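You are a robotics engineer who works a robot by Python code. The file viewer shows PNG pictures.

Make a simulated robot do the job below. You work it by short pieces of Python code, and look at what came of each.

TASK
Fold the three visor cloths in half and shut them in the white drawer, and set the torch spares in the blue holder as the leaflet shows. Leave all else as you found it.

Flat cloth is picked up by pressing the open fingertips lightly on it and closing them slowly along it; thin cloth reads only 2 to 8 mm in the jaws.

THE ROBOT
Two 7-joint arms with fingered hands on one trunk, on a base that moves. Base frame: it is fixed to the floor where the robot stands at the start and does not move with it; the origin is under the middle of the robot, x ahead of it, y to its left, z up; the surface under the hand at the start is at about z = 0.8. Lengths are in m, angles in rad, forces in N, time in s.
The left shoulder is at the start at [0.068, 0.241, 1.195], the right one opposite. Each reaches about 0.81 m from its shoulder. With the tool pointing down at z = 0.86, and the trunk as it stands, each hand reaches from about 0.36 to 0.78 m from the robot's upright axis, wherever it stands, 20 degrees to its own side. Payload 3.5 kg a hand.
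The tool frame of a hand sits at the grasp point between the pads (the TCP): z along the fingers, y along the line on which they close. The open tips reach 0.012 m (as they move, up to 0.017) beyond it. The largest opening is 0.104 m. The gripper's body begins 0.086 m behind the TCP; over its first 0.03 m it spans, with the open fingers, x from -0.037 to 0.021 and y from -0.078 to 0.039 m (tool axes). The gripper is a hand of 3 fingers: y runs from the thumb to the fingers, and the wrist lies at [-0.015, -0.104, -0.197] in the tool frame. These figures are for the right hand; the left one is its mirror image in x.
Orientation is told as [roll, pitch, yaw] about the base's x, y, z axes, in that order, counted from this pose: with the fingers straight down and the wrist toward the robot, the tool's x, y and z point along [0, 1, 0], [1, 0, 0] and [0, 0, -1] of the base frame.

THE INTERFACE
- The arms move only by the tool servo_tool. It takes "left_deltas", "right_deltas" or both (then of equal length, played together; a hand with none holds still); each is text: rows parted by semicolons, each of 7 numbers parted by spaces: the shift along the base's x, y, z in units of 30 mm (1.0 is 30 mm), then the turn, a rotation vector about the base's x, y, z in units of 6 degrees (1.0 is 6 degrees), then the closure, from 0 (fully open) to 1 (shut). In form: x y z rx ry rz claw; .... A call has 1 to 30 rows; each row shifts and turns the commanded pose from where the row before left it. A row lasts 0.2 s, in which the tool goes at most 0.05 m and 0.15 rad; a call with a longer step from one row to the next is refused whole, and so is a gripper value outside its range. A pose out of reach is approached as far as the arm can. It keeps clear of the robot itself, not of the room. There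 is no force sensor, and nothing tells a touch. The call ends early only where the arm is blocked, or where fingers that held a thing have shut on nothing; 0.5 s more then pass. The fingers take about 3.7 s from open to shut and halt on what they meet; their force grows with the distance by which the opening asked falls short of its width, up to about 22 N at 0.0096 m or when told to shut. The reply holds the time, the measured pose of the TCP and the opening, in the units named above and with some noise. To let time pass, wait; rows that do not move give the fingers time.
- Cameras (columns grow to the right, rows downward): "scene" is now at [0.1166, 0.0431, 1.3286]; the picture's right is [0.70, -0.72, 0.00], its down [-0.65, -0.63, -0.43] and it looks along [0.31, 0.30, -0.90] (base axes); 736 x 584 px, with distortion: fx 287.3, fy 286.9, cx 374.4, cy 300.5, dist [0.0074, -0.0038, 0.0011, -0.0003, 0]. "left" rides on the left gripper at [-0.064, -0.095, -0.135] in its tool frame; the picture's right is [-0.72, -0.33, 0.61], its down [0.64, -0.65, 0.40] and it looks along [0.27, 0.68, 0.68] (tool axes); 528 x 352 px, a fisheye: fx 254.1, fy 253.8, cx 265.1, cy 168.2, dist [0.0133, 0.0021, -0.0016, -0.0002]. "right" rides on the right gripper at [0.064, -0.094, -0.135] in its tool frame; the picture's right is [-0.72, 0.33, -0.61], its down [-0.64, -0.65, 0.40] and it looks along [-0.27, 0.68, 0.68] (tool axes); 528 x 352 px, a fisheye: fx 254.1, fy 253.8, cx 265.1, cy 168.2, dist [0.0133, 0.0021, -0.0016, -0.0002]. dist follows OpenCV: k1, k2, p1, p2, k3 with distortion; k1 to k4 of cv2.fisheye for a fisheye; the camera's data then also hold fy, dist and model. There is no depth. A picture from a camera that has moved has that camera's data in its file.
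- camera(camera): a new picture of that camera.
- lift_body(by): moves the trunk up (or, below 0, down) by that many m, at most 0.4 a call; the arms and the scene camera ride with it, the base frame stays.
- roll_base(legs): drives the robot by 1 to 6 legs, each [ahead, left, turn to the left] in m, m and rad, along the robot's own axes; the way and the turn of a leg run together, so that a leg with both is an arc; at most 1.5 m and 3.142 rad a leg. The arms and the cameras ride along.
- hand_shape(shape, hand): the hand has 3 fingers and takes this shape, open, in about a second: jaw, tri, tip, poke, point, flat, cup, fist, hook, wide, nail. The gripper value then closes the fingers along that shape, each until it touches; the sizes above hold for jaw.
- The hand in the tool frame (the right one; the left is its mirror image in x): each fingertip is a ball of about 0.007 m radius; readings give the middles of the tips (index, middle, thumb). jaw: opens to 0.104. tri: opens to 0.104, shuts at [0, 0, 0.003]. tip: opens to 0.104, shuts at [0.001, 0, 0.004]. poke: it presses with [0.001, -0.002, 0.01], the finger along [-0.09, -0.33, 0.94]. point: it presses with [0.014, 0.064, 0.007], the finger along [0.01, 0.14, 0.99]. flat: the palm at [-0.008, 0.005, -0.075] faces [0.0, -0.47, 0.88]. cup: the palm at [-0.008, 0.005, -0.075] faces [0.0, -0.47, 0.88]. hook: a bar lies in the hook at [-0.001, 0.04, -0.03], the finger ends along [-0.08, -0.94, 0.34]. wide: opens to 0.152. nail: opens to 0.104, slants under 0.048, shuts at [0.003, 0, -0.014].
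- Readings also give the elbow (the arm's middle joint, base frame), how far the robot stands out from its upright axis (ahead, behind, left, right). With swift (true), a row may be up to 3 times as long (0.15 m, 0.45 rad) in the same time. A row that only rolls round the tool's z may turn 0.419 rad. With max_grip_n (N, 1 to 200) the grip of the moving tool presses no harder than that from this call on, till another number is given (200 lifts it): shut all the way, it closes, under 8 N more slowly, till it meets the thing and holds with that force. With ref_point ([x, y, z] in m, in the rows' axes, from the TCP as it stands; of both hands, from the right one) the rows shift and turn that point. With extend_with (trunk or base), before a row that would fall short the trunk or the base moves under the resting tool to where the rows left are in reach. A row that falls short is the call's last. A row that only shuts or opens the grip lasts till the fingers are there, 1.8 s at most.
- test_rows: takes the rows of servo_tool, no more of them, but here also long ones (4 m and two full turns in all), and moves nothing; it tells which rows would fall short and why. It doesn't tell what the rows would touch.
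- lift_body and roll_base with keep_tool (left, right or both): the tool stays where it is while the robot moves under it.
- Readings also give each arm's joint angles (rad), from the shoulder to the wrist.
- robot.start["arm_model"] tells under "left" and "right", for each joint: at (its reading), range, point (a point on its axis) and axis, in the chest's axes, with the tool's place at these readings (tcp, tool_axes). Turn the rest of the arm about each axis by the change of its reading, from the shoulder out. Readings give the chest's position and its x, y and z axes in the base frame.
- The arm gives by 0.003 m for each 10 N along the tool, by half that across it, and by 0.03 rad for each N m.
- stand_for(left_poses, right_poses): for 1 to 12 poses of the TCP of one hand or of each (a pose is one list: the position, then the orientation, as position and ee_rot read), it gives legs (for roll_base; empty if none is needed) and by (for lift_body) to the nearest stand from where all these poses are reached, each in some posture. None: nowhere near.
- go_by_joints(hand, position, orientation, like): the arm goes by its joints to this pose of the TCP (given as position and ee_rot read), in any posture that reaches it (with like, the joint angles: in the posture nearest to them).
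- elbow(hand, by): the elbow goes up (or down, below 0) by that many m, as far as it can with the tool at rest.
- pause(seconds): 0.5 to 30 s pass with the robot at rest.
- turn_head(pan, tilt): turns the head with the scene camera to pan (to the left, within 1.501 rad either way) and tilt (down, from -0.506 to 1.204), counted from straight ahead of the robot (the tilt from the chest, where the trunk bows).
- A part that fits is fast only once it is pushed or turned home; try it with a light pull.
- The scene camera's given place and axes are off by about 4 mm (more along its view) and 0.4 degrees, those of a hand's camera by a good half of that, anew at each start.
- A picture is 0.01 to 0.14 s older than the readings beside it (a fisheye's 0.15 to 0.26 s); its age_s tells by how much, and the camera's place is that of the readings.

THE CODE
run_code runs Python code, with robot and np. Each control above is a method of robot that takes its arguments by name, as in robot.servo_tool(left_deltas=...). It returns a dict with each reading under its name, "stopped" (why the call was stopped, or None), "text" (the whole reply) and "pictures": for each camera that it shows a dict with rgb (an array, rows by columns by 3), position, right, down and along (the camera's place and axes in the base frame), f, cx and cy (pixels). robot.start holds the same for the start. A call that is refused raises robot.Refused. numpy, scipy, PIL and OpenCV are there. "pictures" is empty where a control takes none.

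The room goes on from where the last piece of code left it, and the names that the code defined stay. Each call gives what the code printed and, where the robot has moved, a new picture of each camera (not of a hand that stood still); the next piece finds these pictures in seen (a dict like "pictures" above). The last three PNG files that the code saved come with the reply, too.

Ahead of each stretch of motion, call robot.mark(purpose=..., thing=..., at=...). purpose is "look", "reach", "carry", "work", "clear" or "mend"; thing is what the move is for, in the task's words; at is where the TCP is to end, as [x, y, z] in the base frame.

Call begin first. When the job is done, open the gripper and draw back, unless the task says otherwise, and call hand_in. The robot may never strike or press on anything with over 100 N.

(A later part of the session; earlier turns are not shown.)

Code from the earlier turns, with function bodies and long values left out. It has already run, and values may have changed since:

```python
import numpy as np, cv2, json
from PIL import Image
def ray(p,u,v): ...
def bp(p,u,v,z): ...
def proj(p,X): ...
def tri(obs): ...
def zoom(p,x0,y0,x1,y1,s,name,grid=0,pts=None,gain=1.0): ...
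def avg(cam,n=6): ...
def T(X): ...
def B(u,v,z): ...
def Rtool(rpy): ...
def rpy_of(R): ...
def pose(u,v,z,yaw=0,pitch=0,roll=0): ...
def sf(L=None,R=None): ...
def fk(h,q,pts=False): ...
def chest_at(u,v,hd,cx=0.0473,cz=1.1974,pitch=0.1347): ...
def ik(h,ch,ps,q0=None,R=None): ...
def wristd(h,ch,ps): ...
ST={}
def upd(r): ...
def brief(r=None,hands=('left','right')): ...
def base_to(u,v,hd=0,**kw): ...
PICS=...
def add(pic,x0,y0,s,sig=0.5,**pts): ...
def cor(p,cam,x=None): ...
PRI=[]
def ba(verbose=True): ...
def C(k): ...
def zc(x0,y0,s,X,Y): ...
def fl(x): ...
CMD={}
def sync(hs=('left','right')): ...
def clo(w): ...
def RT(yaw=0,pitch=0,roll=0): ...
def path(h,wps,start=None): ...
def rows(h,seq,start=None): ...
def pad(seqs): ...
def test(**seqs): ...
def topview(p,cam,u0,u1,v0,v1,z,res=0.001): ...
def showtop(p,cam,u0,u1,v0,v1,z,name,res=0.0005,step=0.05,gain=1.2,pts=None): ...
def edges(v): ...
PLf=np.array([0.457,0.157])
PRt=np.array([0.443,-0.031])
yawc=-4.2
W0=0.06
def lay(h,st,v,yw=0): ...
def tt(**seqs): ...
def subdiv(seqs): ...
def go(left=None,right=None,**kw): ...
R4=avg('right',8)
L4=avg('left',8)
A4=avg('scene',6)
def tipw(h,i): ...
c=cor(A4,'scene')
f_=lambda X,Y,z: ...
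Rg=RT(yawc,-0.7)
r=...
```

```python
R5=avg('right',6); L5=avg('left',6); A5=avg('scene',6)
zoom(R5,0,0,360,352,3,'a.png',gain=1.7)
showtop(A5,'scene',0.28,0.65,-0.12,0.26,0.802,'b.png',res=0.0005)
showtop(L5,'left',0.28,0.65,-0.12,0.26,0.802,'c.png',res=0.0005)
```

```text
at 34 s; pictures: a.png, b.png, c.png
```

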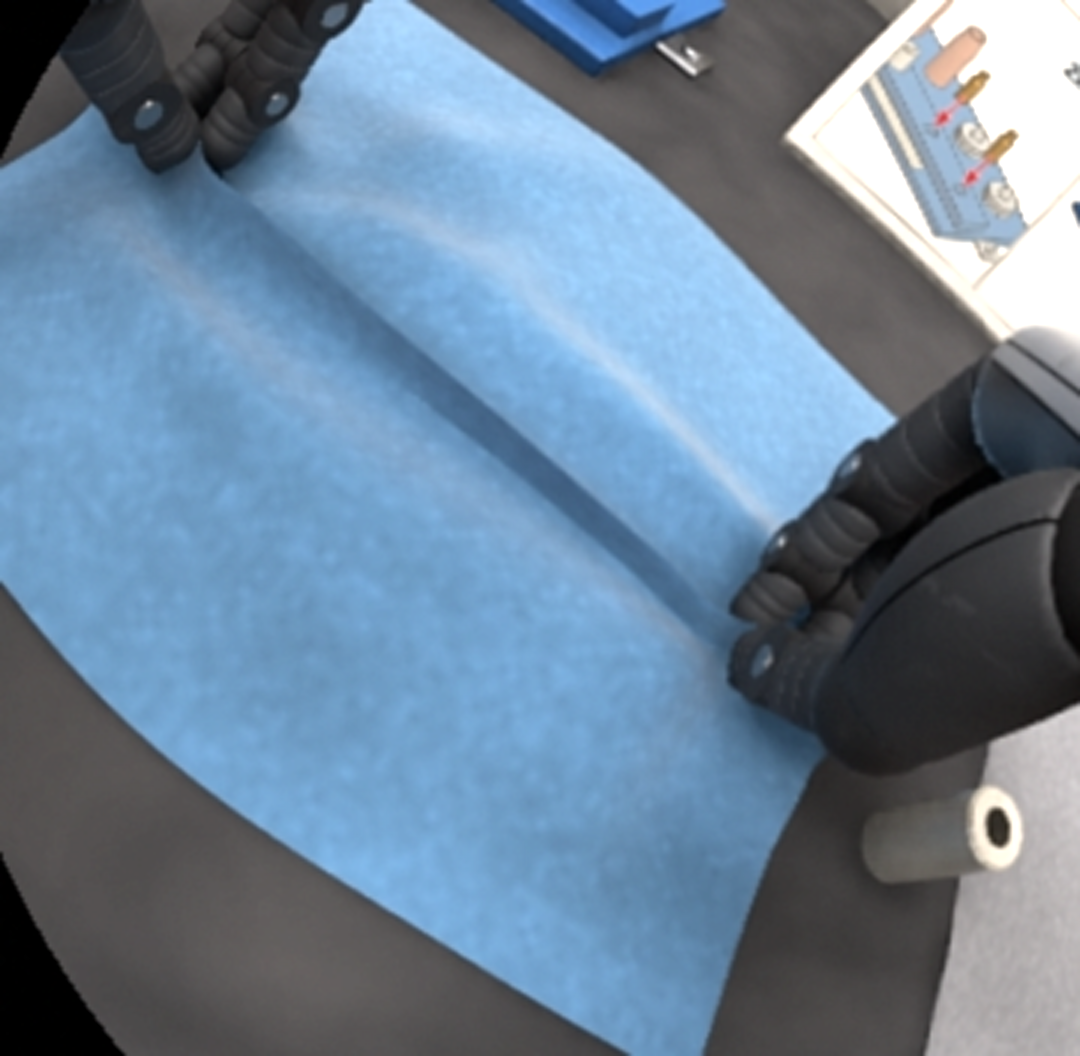

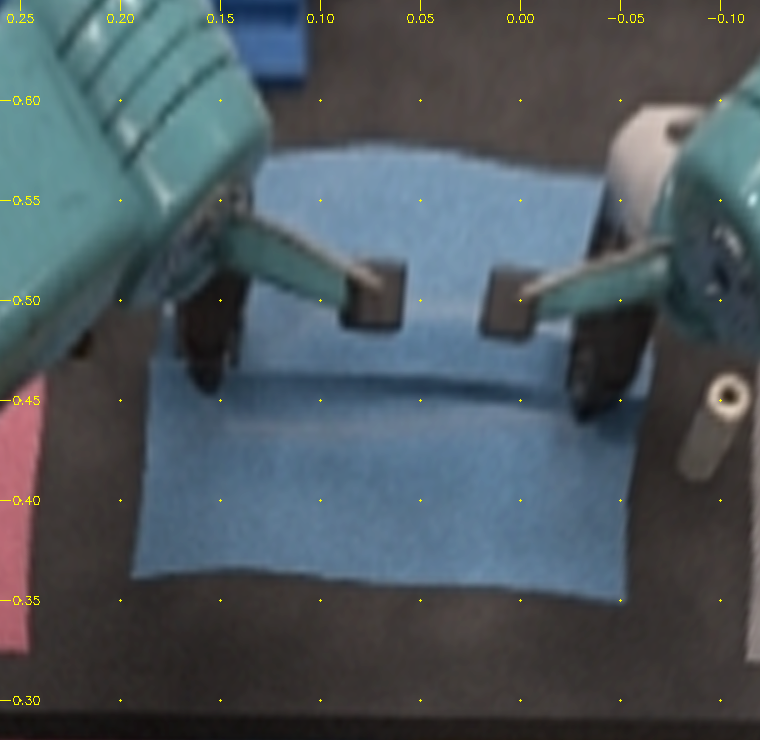

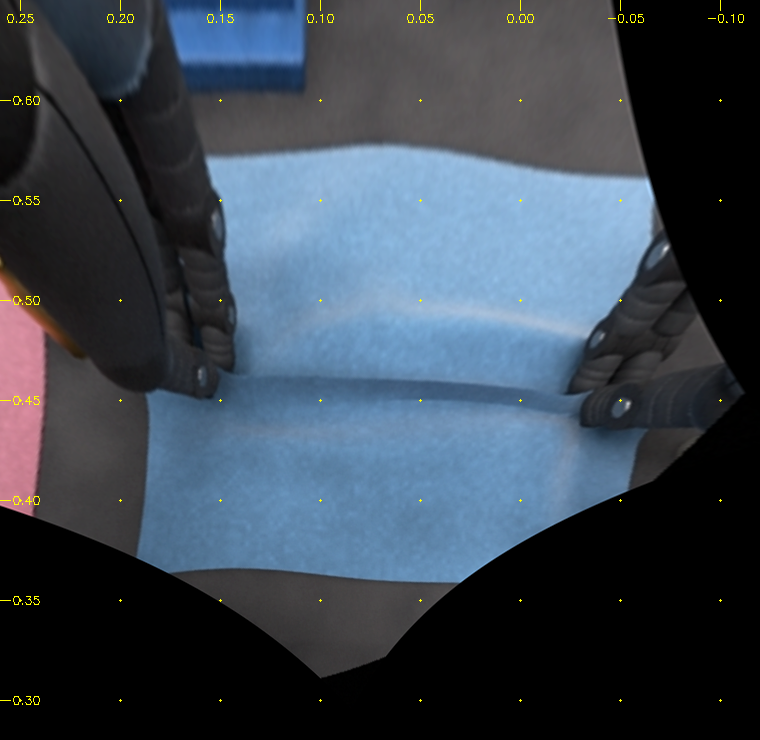

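```python
robot.mark(purpose="work", thing="blue visor cloth", at=list(B(*PLf,0.945)))
Rg0=RT(yawc,0)
r=go(left=path('left',[(3,B(*PLf,0.83),None,None),(7,B(PLf[0]-0.005,PLf[1],0.945),Rg0,None)]),right=path('right',[(3,B(*PRt,0.83),None,None),(7,B(PRt[0]-0.005,PRt[1],0.945),Rg0,None)]))
print(r['left_fingertips'],r['right_fingertips'])
```

```text
t=36.9 stopped=None 
  left uvz=[0.4512 0.1562 0.9452] rpy=[ 0.  -0.2 -4.2] w=0.0028 q=[1.375, 0.044, -1.14, 1.054, 0.595, -1.299, 0.843]
  right uvz=[ 0.4376 -0.0298  0.9452] rpy=[-0.1  0.1 -4.3] w=0.0000 q=[1.222, 0.475, -0.962, 1.443, 0.609, -1.407, 0.812]
  err left [-0.8 -0.8  0.2] [-0.05 -0.16 -0.02]
  err right [-0.4  1.2  0.2] [-0.08  0.14 -0.13]
[[-0.0099, 0.0086, 0.0045], [0.0101, 0.0089, 0.0024], [0.0006, 0.0005, -0.0003]] [[0.0106, 0.0061, 0.004], [-0.0109, 0.0066, 0.0025], [0.0015, -0.0003, 0.0002]]
at 37 s; pictures: scene, right, left
```

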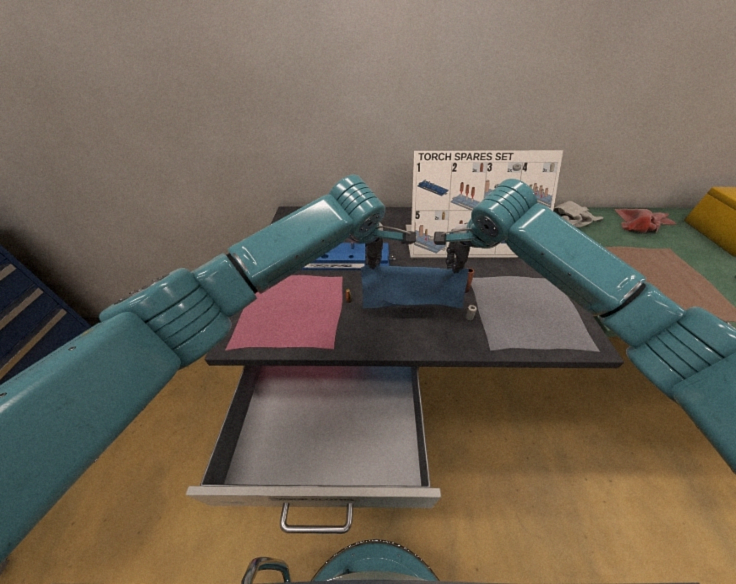

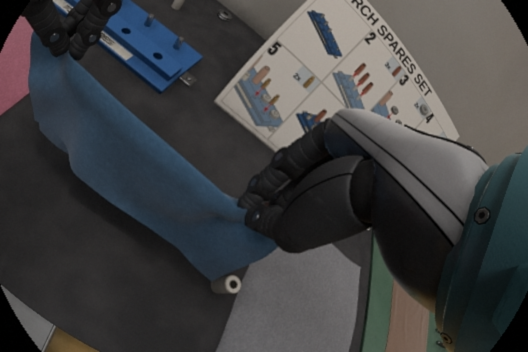

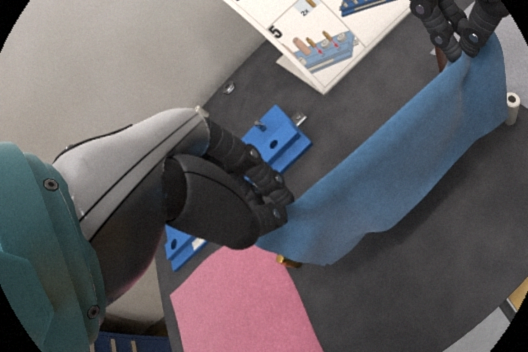

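```python
def both(wps,half):
    """wps: (n,u,v,z,yaw,pitch,closure) of the middle between the hands"""
    out={}
    for h,sg in(('left',1),('right',-1)):
        w=[]
        for n,u,v,z,yw,pit,c in wps:
            a=np.radians(yw); w.append((n,B(u-sg*half*np.sin(a),v+sg*half*np.cos(a),z),RT(yw,pit),c))
        out[h]=path(h,w)
    return out
half=np.linalg.norm(CMD['left'][0]-CMD['right'][0])/2; print(half)
vc=0.25
w1=[(5,0.33,0.09,0.95,-3,0,None),(8,0.19,vc-0.02,0.925,-0.75,10,None),(5,0.11,vc,0.835,-0.75,22,None),(3,0.08,vc,0.815,-0.75,24,None)]
w2=[(3,0.11,vc,0.785,-0.75,24,None),(4,0.175,vc,0.735,-0.75,18,None),(5,0.23,vc,0.692,-0.75,10,None)]
s=both(w1+w2,half); print(len(s['left'])); test(**s)
R6=avg('right',4);L6=avg('left',4);A6=avg('scene',4)
zoom(A6,330,230,500,340,7,'a.png',gain=1.5,grid=20)
zoom(L6,200,0,528,300,3.5,'b.png',gain=1.4,grid=20)
```

```text
0.09426027795418385
33
TEST: every row is in reach
left fingertips at the last pose, as now bent (base frame): [[0.307, 0.273, 0.687], [0.313, 0.292, 0.689], [0.302, 0.284, 0.692]]
right fingertips at the last pose, as now bent (base frame): [[0.266, 0.111, 0.687], [0.261, 0.089, 0.688], [0.258, 0.102, 0.692]]
at 39 s; pictures: scene, a.png, b.png
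```

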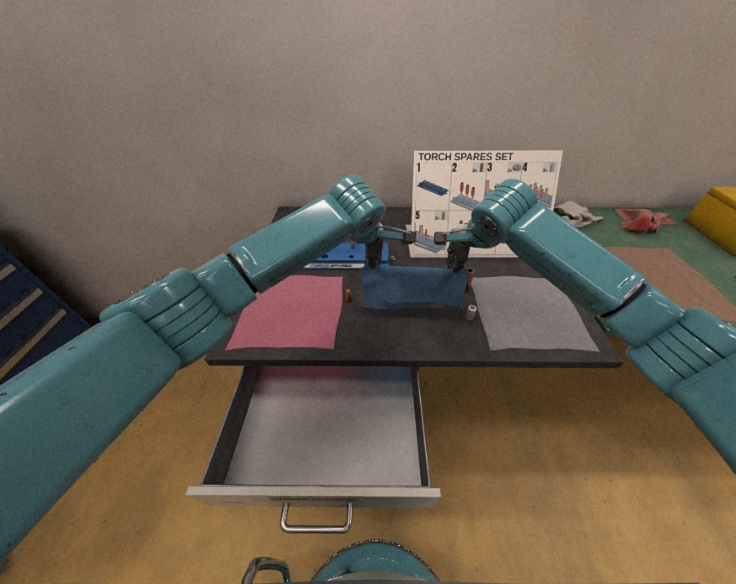

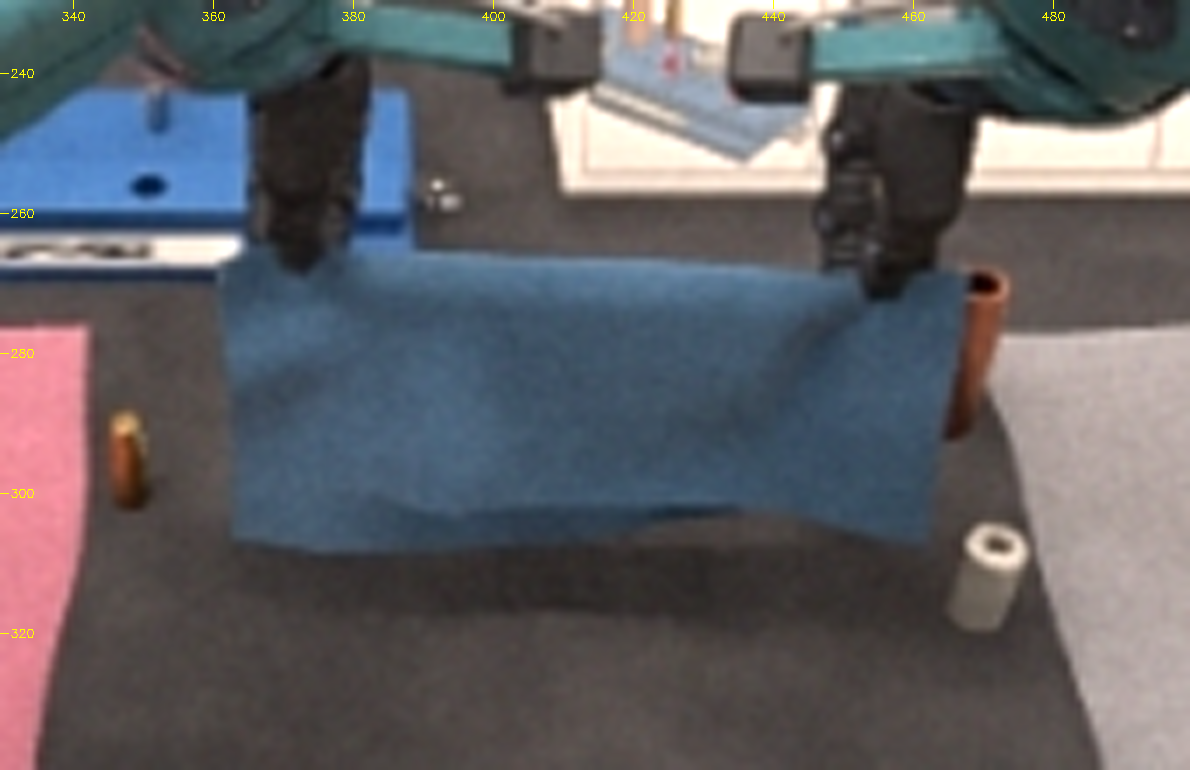

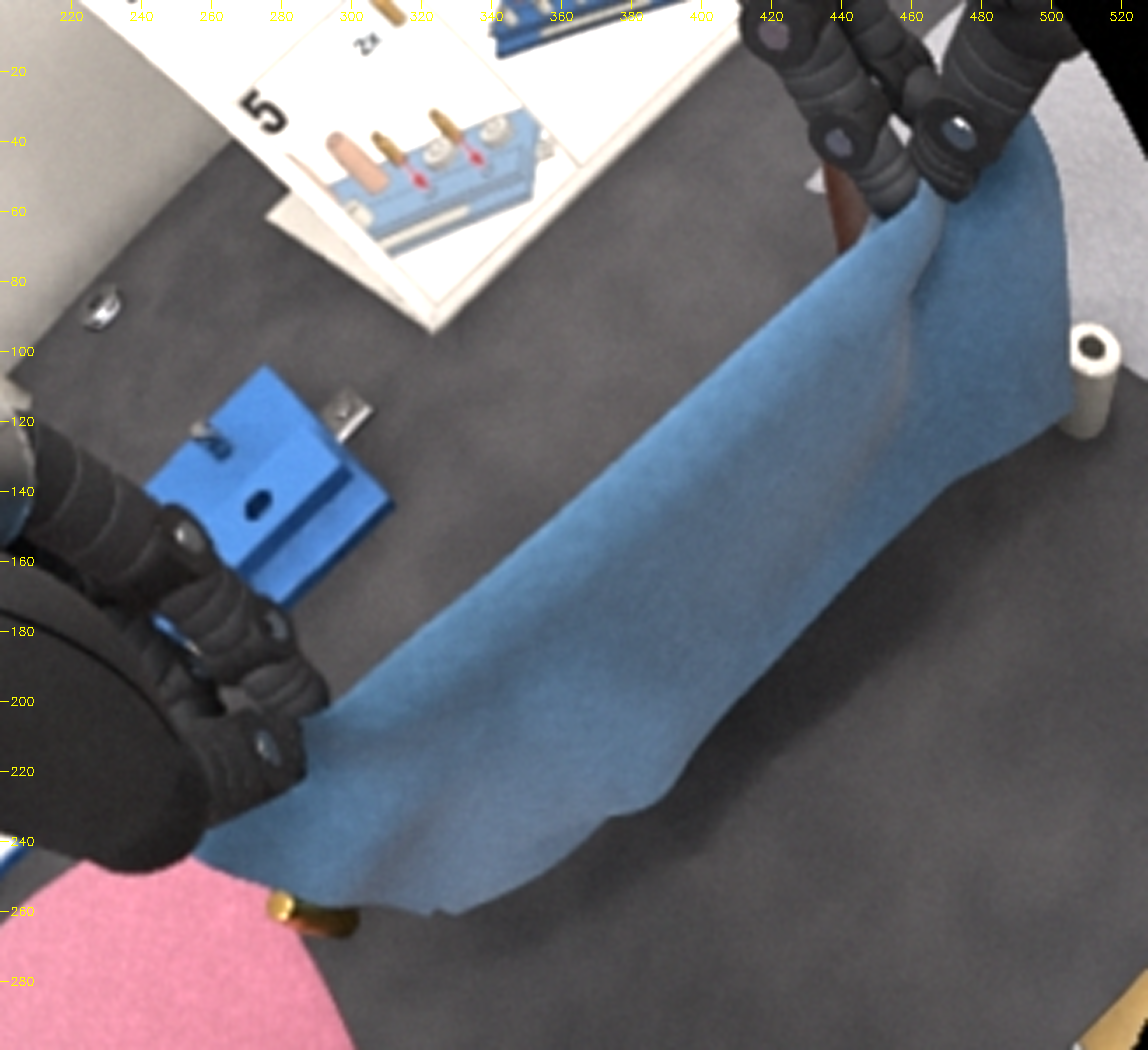

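```python
robot.mark(purpose="carry", thing="blue visor cloth", at=list(B(0.23,vc+half,0.692)))
s=both(w1,half); r=go(**s); mid={k:v['rgb'] for k,v in r['pictures'].items()}
if not r['stopped']:
    s=both(w2,half); r=go(**s)
print(r['left_fingertips'],r['right_fingertips'])
if mid: Image.fromarray(mid['scene']).save('a.png')
```

```text
t=43.7 stopped=None 
  left uvz=[0.0813 0.3436 0.8152] rpy=[-0.1 23.7 -0.7] w=0.0030 q=[0.71, 0.972, -1.206, 2.429, 0.635, -1.573, 1.311]
  right uvz=[0.0795 0.1568 0.8153] rpy=[ 0.1 23.6 -0.8] w=0.0000 q=[1.129, 0.239, -1.653, 2.084, 0.749, -1.721, 1.831]
  err left [ 0.1 -0.6  0.2] [-0.17 -0.25  0.07]
  err right [0.8 1.1 0.3] [ 0.01 -0.41 -0.08]
t=46.6 stopped=None 
  left uvz=[0.2311 0.3429 0.6926] rpy=[-0.2 10.2 -0.8] w=0.0030 q=[0.702, 0.726, -1.25, 1.745, 0.351, -1.087, 1.145]
  right uvz=[0.2285 0.157  0.6924] rpy=[-0.2 10.1 -0.9] w=0.0000 q=[1.07, 0.159, -1.763, 1.436, 0.457, -1.232, 1.625]
  err left [-0.2 -1.3  0.6] [-0.12  0.23  0.  ]
  err right [-0.3  1.3  0.4] [-0.2   0.13 -0.1 ]
[[-0.0103, 0.0071, 0.0043], [0.0099, 0.0099, 0.0028], [-0.0012, 0.0004, -0.0001]] [[0.0114, 0.0052, 0.0034], [-0.0109, 0.0066, 0.0025], [0.0004, 0.0011, -0.0004]]
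at 47 s; pictures: scene, right, left
```

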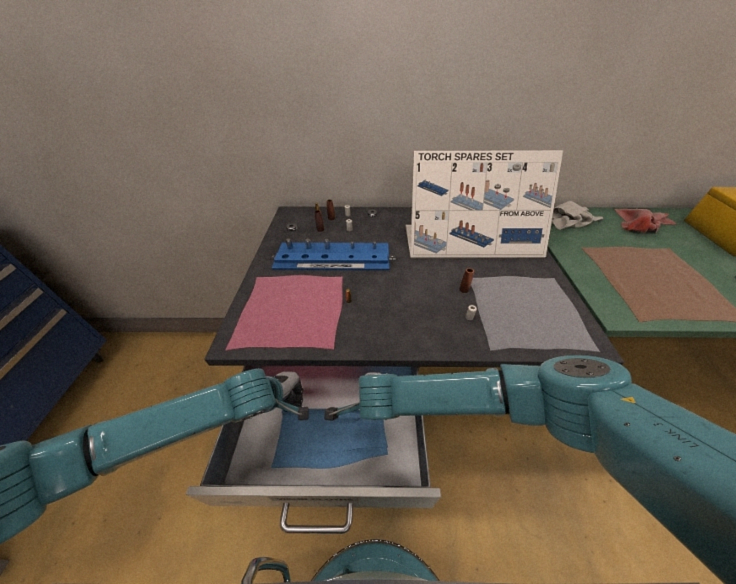

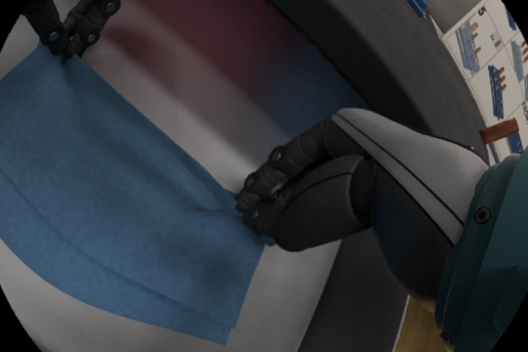

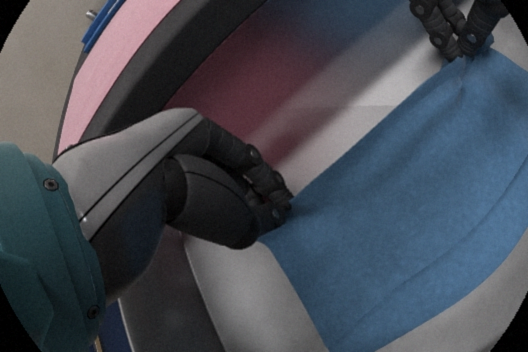

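```python
R7=avg('right',4);L7=avg('left',4);A7=avg('scene',6)
zoom(A7,250,380,420,490,7,'a.png',gain=1.7,grid=20)
zoom(R7,0,0,360,352,3,'b.png',gain=1.9,grid=20)
showtop(R7,'right',0.05,0.3,0.08,0.42,0.67,'c.png',res=0.0004,gain=1.9)
```

```text
at 47 s; pictures: a.png, b.png, c.png
```

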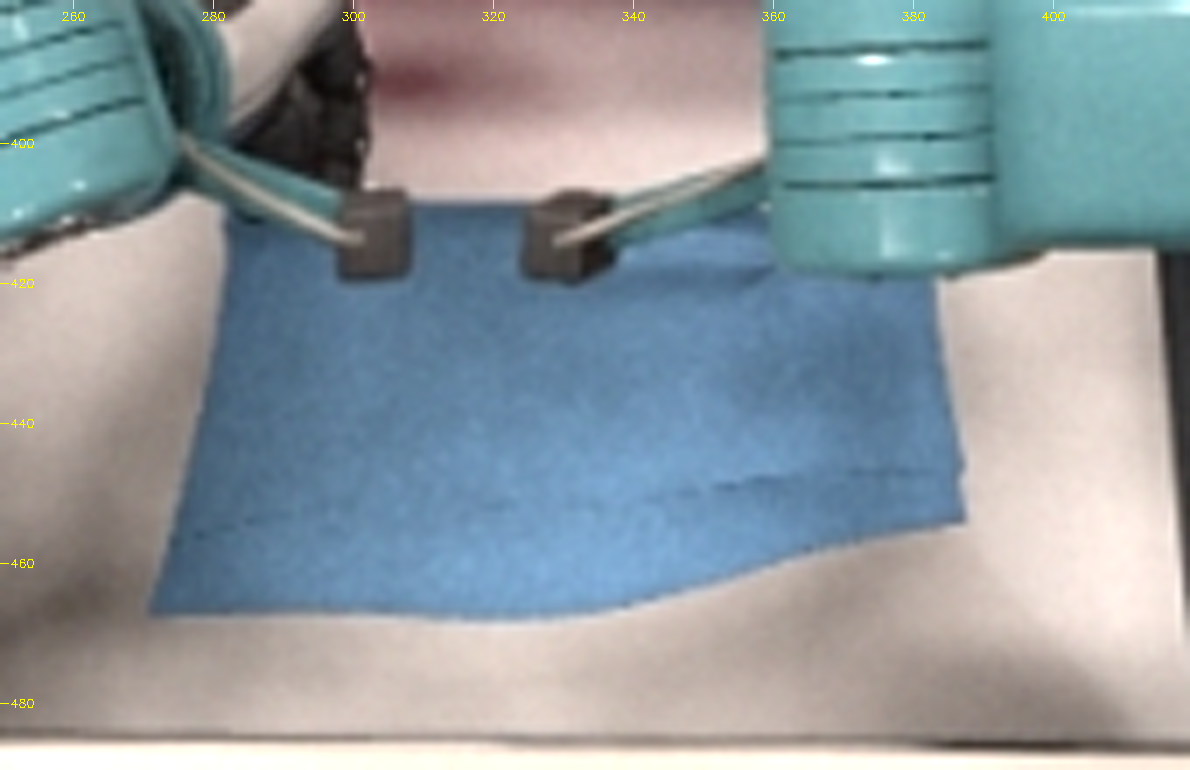

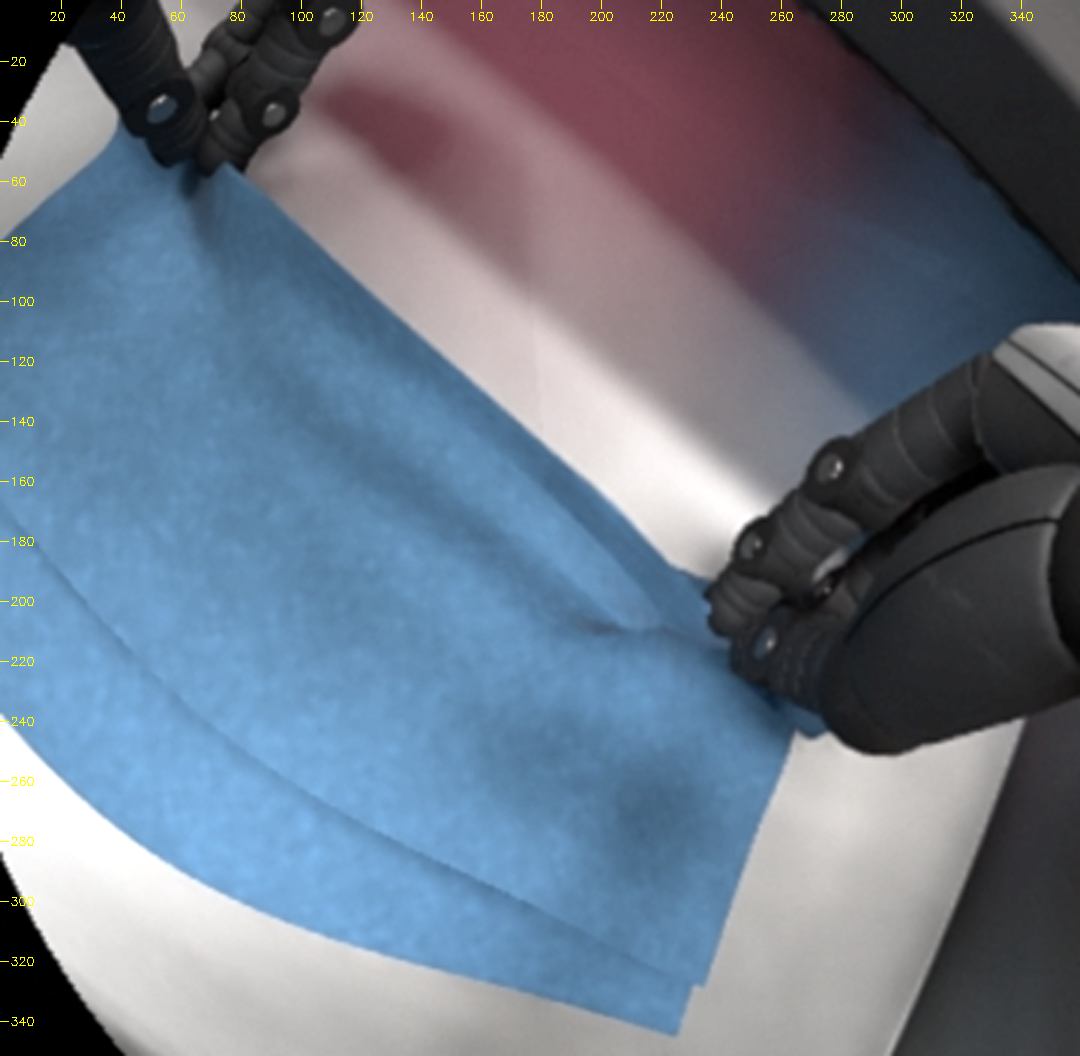

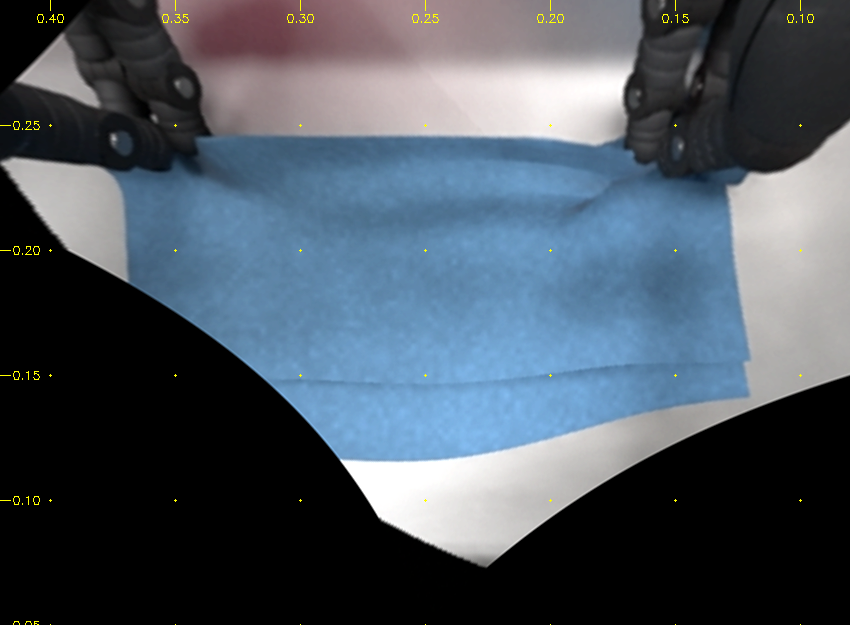

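```python
print(tri([(cor(A7,'scene'),*zc(250,380,7,966,521)),(cor(R7,'right'),*zc(0,0,3,677,1037))]))
robot.mark(purpose="clear", thing="blue visor cloth", at=list(B(0.22,vc+half,0.74)))
s=both([(5,0.23,vc,0.694,-0.75,8,clo(0.03)),(5,0.22,vc,0.74,-0.75,4,clo(0.04))],half); r=go(**s)
R7=avg('right',4);L7=avg('left',4);A7=avg('scene',6)
showtop(R7,'right',0.05,0.3,0.08,0.42,0.67,'b.png',res=0.0004,gain=1.9)
showtop(L7,'left',0.05,0.3,0.08,0.42,0.67,'c.png',res=0.0004,gain=1.5)
```

```text
(array([0.16391902, 0.0883747 , 0.6720275 ]), [array([ 0.5, -0.8]), array([-2.4,  1. ])])
t=49.1 stopped=None 
  left uvz=[0.2206 0.3443 0.7395] rpy=[ 0.2  4.2 -0.7] w=0.0391 q=[0.665, 0.815, -1.215, 1.977, 0.234, -1.19, 1.223]
  right uvz=[0.2181 0.1556 0.7395] rpy=[ 0.3  4.3 -0.9] w=0.0393 q=[1.114, 0.218, -1.77, 1.677, 0.363, -1.4, 1.728]
  err left [-0.6  0.1 -0.5] [0.21 0.14 0.02]
  err right [-0.7 -0.2 -0.5] [ 0.35  0.22 -0.16]
at 49 s; pictures: scene, right, left, b.png, c.png
```

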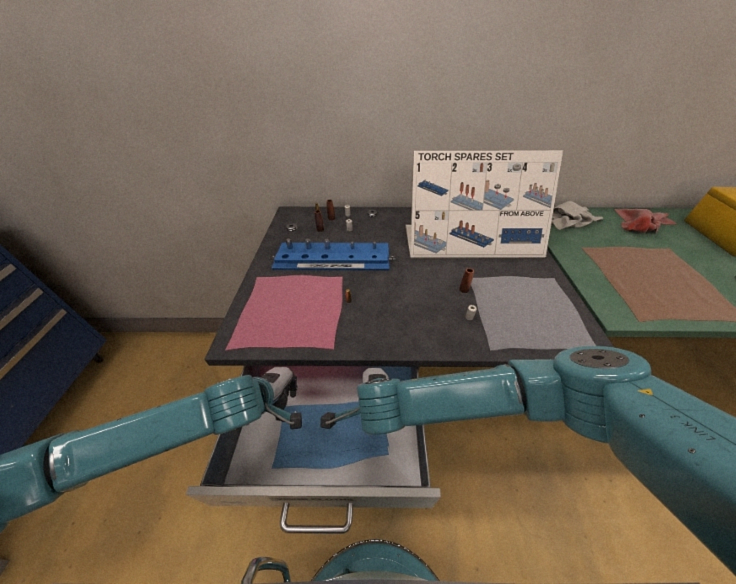

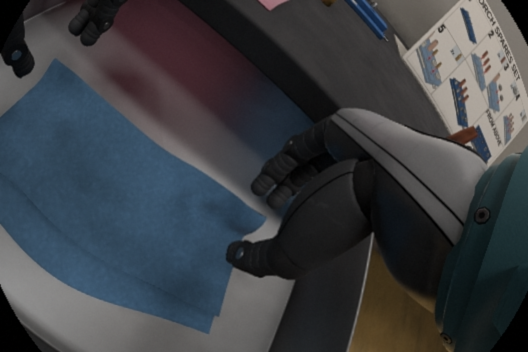

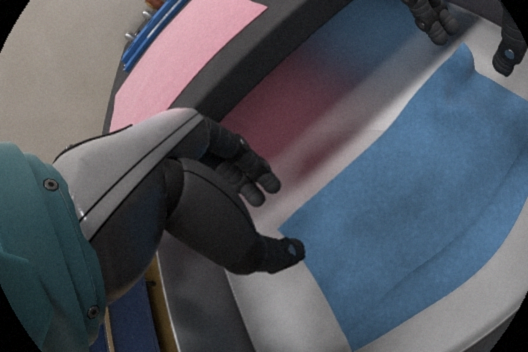

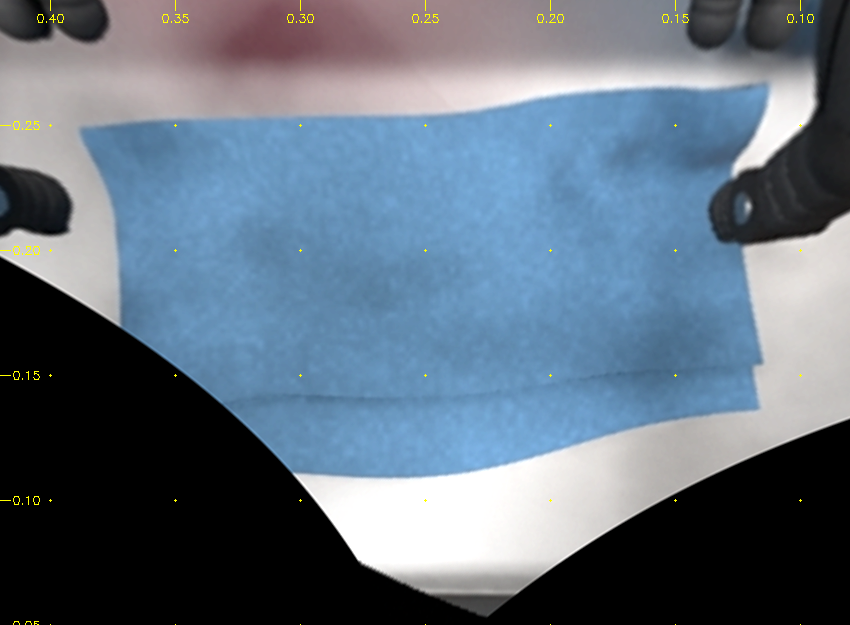

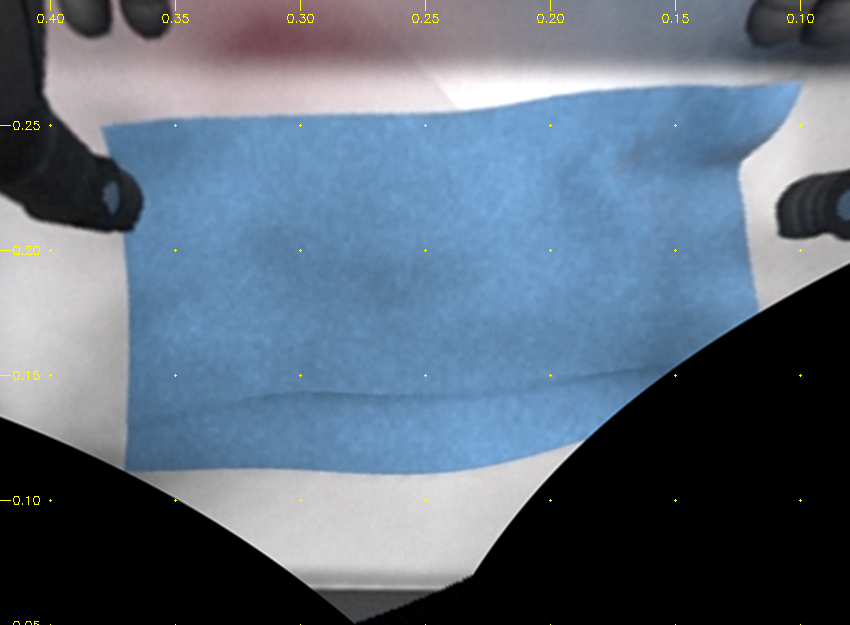

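```python
robot.mark(purpose="work", thing="blue visor cloth", at=list(B(0.2,0.32,0.688)))
half=0.082
s=both([(4,0.203,0.245,0.70,-0.75,-6,clo(0.04)),(3,0.203,0.245,0.688,-0.75,-7,clo(0.04))],half)
t=tt(**s); print(t)
if 'short' not in t:
    r=go(**s)
    for h in('left','right'): print([T(tipw(h,i)) for i in range(3)])
```

```text
every row is in reach
t=50.9 stopped=None 
  left uvz=[0.2031 0.3259 0.691 ] rpy=[ 0.  -7.  -0.7] w=0.0405 q=[0.49, 0.744, -1.278, 1.883, -0.23, -1.073, 1.452]
  right uvz=[0.2009 0.1643 0.6912] rpy=[ 0.  -6.9 -0.6] w=0.0405 q=[0.972, 0.143, -1.897, 1.562, 0.026, -1.412, 1.897]
  err left [-0.9 -1.1  3. ] [0.   0.01 0.03]
  err right [-1.   1.3  3.2] [0.03 0.12 0.14]
[array([0.2298, 0.3193, 0.6912]), array([0.2294, 0.3372, 0.6906]), array([0.1757, 0.3289, 0.6845])]
[array([0.229 , 0.1696, 0.6903]), array([0.2287, 0.1523, 0.6903]), array([0.1727, 0.1631, 0.6846])]
at 51 s; pictures: scene, right, left
```

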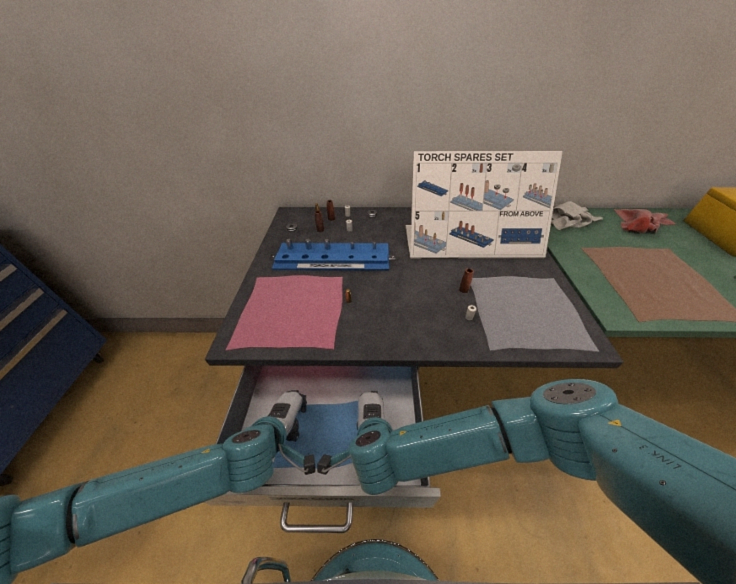

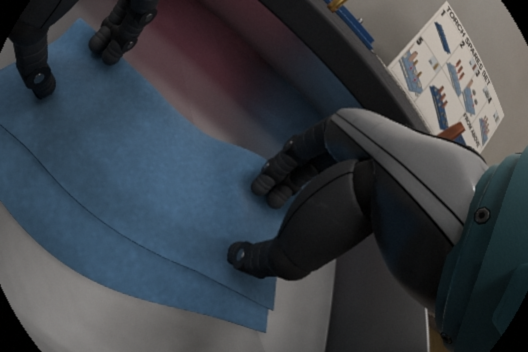

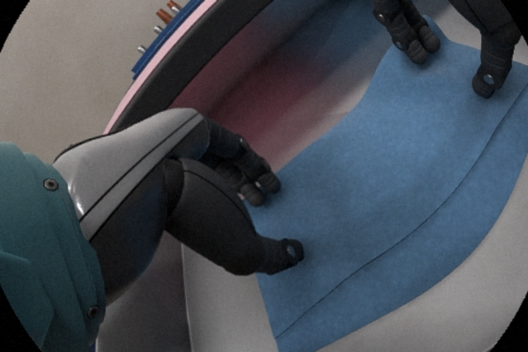

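```python
s=both([(1,0.202,0.245,0.6903,-0.75,-7,None),(6,0.181,0.245,0.6903,-0.75,-7,None)],half)
r=go(**s)
R7=avg('right',4);L7=avg('left',4)
showtop(R7,'right',0.05,0.3,0.08,0.42,0.676,'b.png',res=0.0004,gain=1.9)
showtop(L7,'left',0.05,0.3,0.08,0.42,0.676,'c.png',res=0.0004,gain=1.5)
```

```text
t=52.8 stopped=None 
  left uvz=[0.1825 0.3264 0.6919] rpy=[-0.1 -7.1 -0.7] w=0.0403 q=[0.442, 0.768, -1.281, 1.943, -0.281, -1.103, 1.475]
  right uvz=[0.1798 0.1644 0.692 ] rpy=[ 0.  -7.  -0.7] w=0.0398 q=[0.958, 0.145, -1.923, 1.621, 0.005, -1.475, 1.93]
  err left [ 0.4 -0.5  1.6] [-0.14 -0.08  0.01]
  err right [-0.1  1.4  1.7] [0.   0.01 0.03]
at 53 s; pictures: scene, right, left, b.png, c.png
```

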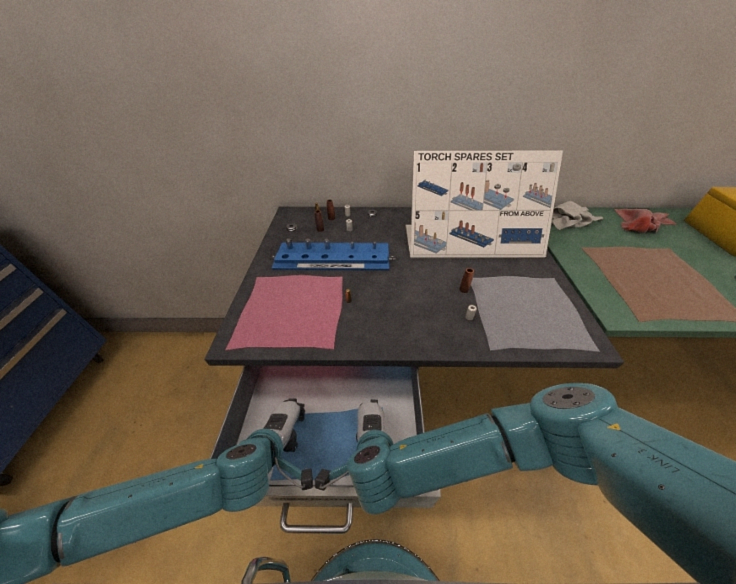

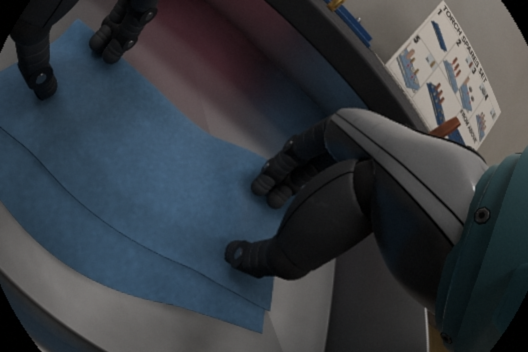

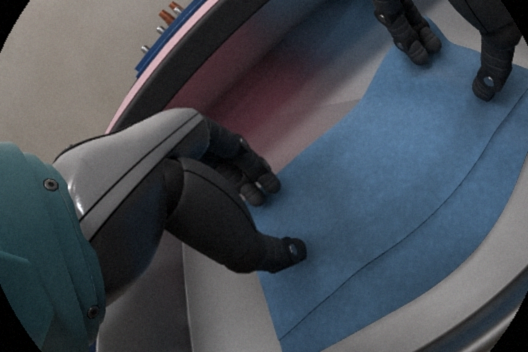

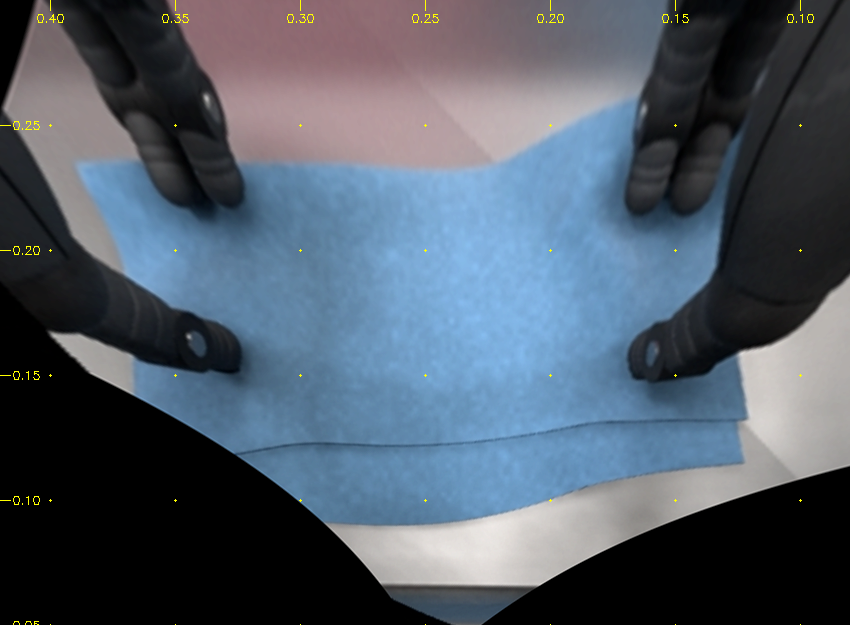

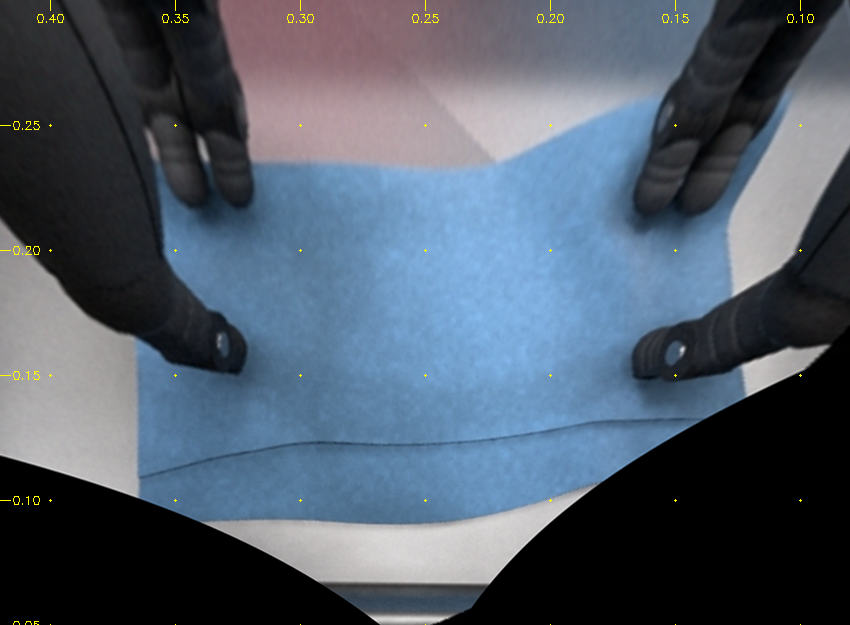

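```python
# hand's back profile in the tool frame, from the right camera's silhouette
def toolray(p,cam,u,v,pos,R):
    c=cor(p,cam); return R.T@(c['position']-pos),R.T@ray(c,u,v)
pos=np.array(ST['right_position']);Rr=Rtool(ST['right_ee_rot'])
for uv in [(262,165),(275,148),(300,127),(330,113),(345,107),(372,111),(400,122),(440,135),(487,165)]:
    o,d=toolray(R7,'right',*uv,pos,Rr); print(uv,[(o+d*(x-o[0])/d[0])[1:].round(3) for x in(0.015,0.005)])
s=both([(2,0.19,0.245,0.6903,-0.75,-7,None),(7,0.25,0.245,0.6903,-0.75,-7,None)],half); print(tt(**s))
```

```text
(262, 165) [array([ 0.037, -0.005]), array([0.064, 0.022])]
(275, 148) [array([ 0.052, -0.014]), array([0.082, 0.012])]
(300, 127) [array([ 0.058, -0.039]), array([ 0.089, -0.019])]
(330, 113) [array([ 0.045, -0.07 ]), array([ 0.074, -0.056])]
(345, 107) [array([ 0.039, -0.082]), array([ 0.067, -0.072])]
(372, 111) [array([ 0.014, -0.101]), array([ 0.036, -0.094])]
(400, 122) [array([-0.008, -0.114]), array([ 0.01, -0.11])]
(440, 135) [array([-0.027, -0.126]), array([-0.013, -0.125])]
(487, 165) [array([-0.046, -0.135]), array([-0.037, -0.136])]
every row is in reach
at 53 s; pictures: scene
```

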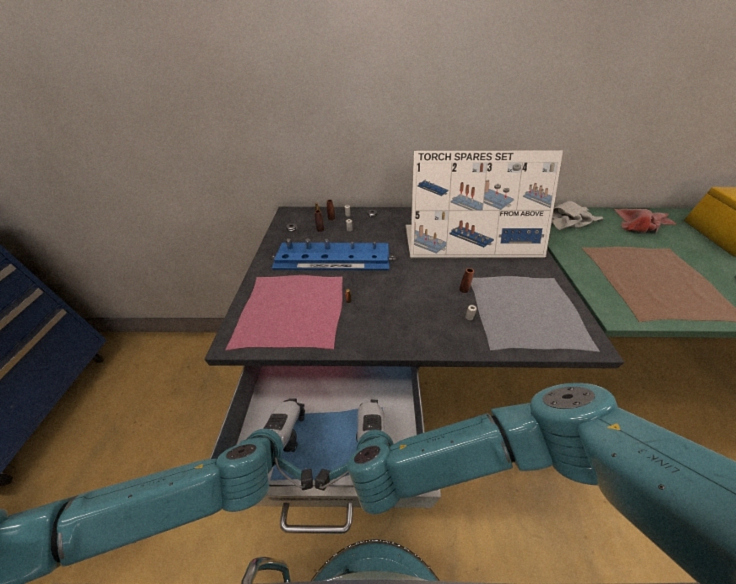

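```python
robot.mark(purpose="carry", thing="blue visor cloth", at=list(B(0.25,0.327,0.69)))
r=go(**s)
robot.mark(purpose="clear", thing="blue visor cloth", at=list(B(0.28,0.30,0.92)))
s=both([(2,0.247,0.245,0.712,-0.75,-8,None),(3,0.222,0.245,0.76,-0.75,-7,None),(4,0.225,0.23,0.86,-0.75,-3,clo(0.05))],half)
s2={h:path(h,[(5,B(0.33,0.063+sg*0.095,0.92),RT(-1,0),clo(W0))],s[h][-1]) for h,sg in(('left',1),('right',-1))}
s={'left':path('left',[(2,B(0.248,0.327,0.712),RT(-0.75,-8),None),(3,B(0.223,0.327,0.76),RT(-0.75,-7),None),(4,B(0.225,0.31,0.86),RT(-0.75,-3),clo(0.05)),(6,B(0.33,0.21,0.92),RT(-1,0),clo(W0))]),
   'right':path('right',[(2,B(0.246,0.163,0.712),RT(-0.75,-8),None),(3,B(0.221,0.16,0.76),RT(-0.75,-7),None),(4,B(0.225,0.125,0.86),RT(-0.75,-3),clo(0.05)),(6,B(0.33,0.01,0.92),RT(-1,0),clo(W0))])}
t=tt(**s);print(t)
if 'short' not in t: r=go(**s)
```

```text
t=55.1 stopped=None 
  left uvz=[0.2506 0.3265 0.6914] rpy=[ 0.  -6.9 -0.7] w=0.0400 q=[0.585, 0.691, -1.258, 1.758, -0.126, -1.009, 1.388]
  right uvz=[0.2474 0.1635 0.6918] rpy=[-0.1 -6.8 -0.6] w=0.0412 q=[1.025, 0.126, -1.864, 1.44, 0.089, -1.293, 1.845]
  err left [-0.5 -0.5  1.1] [0.03 0.12 0.03]
  err right [-1.5  0.5  1.5] [-0.07  0.2   0.13]
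every row is in reach
t=58.5 stopped=None 
  left uvz=[0.3294 0.2098 0.92  ] rpy=[ 0.2  0.  -0.7] w=0.0589 q=[1.101, 0.346, -1.091, 1.806, 0.445, -1.637, 1.091]
  right uvz=[0.3293 0.0098 0.9192] rpy=[ 0.  -0.1 -0.8] w=0.0591 q=[1.435, 0.684, -1.503, 1.929, 0.714, -1.365, 1.332]
  err left [-0.6 -0.2  0. ] [ 0.22 -0.05  0.28]
  err right [-0.7 -0.2 -0.8] [-0.03 -0.11  0.22]
at 58 s; pictures: scene, right, left
```

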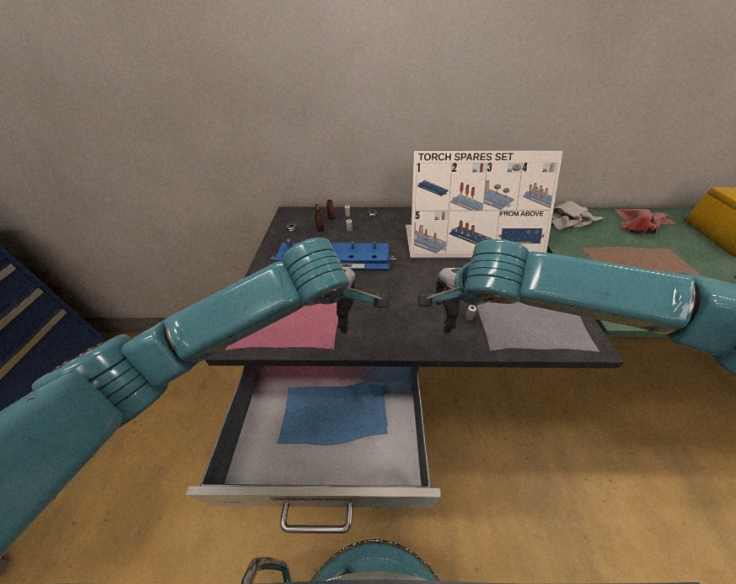

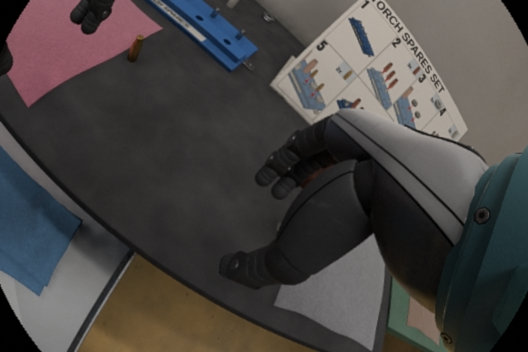

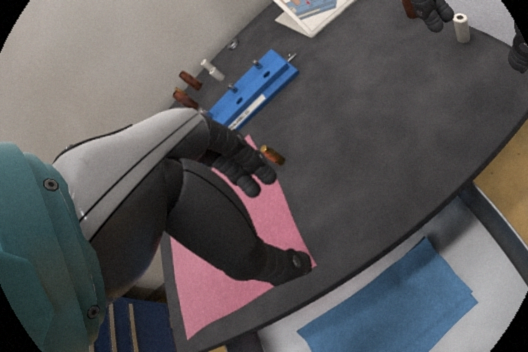

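```python
A8=avg('scene',6); L8=avg('left',4); R8=avg('right',4)
robot.mark(purpose="reach", thing="grey visor cloth", at=list(B(0.46,-0.149,0.811)))
def base_pose():
    Rc=np.array(ST['chest axes']).T; return Rc,np.array(ST['chest position'])
r=base_to(-0.2,-0.19,0); sync(); brief()
A9=avg('scene',6); L9=avg('left',4); R9=avg('right',4)
showtop(A7,'scene',0.28,0.62,-0.42,-0.06,0.802,'a.png',res=0.0006)
showtop(L9,'left',0.28,0.62,-0.42,-0.06,0.802,'b.png',res=0.0006)
showtop(R9,'right',0.28,0.62,-0.42,-0.06,0.802,'c.png',res=0.0006)
```

```text
base [-0.1986 -0.1858  0.    ] -0.21 None
t=61.0 stopped=None 
  left uvz=[ 0.3359 -0.1336  0.9201] rpy=[ 0.1 -0.2 -1.2] w=0.0589 q=[1.1, 0.347, -1.091, 1.81, 0.443, -1.635, 1.093]
  right uvz=[ 0.3342 -0.3336  0.9194] rpy=[ 0.  -0.1 -1.3] w=0.0591 q=[1.435, 0.684, -1.503, 1.93, 0.712, -1.365, 1.333]
at 61 s; pictures: scene, right, left, a.png, b.png, c.png
```

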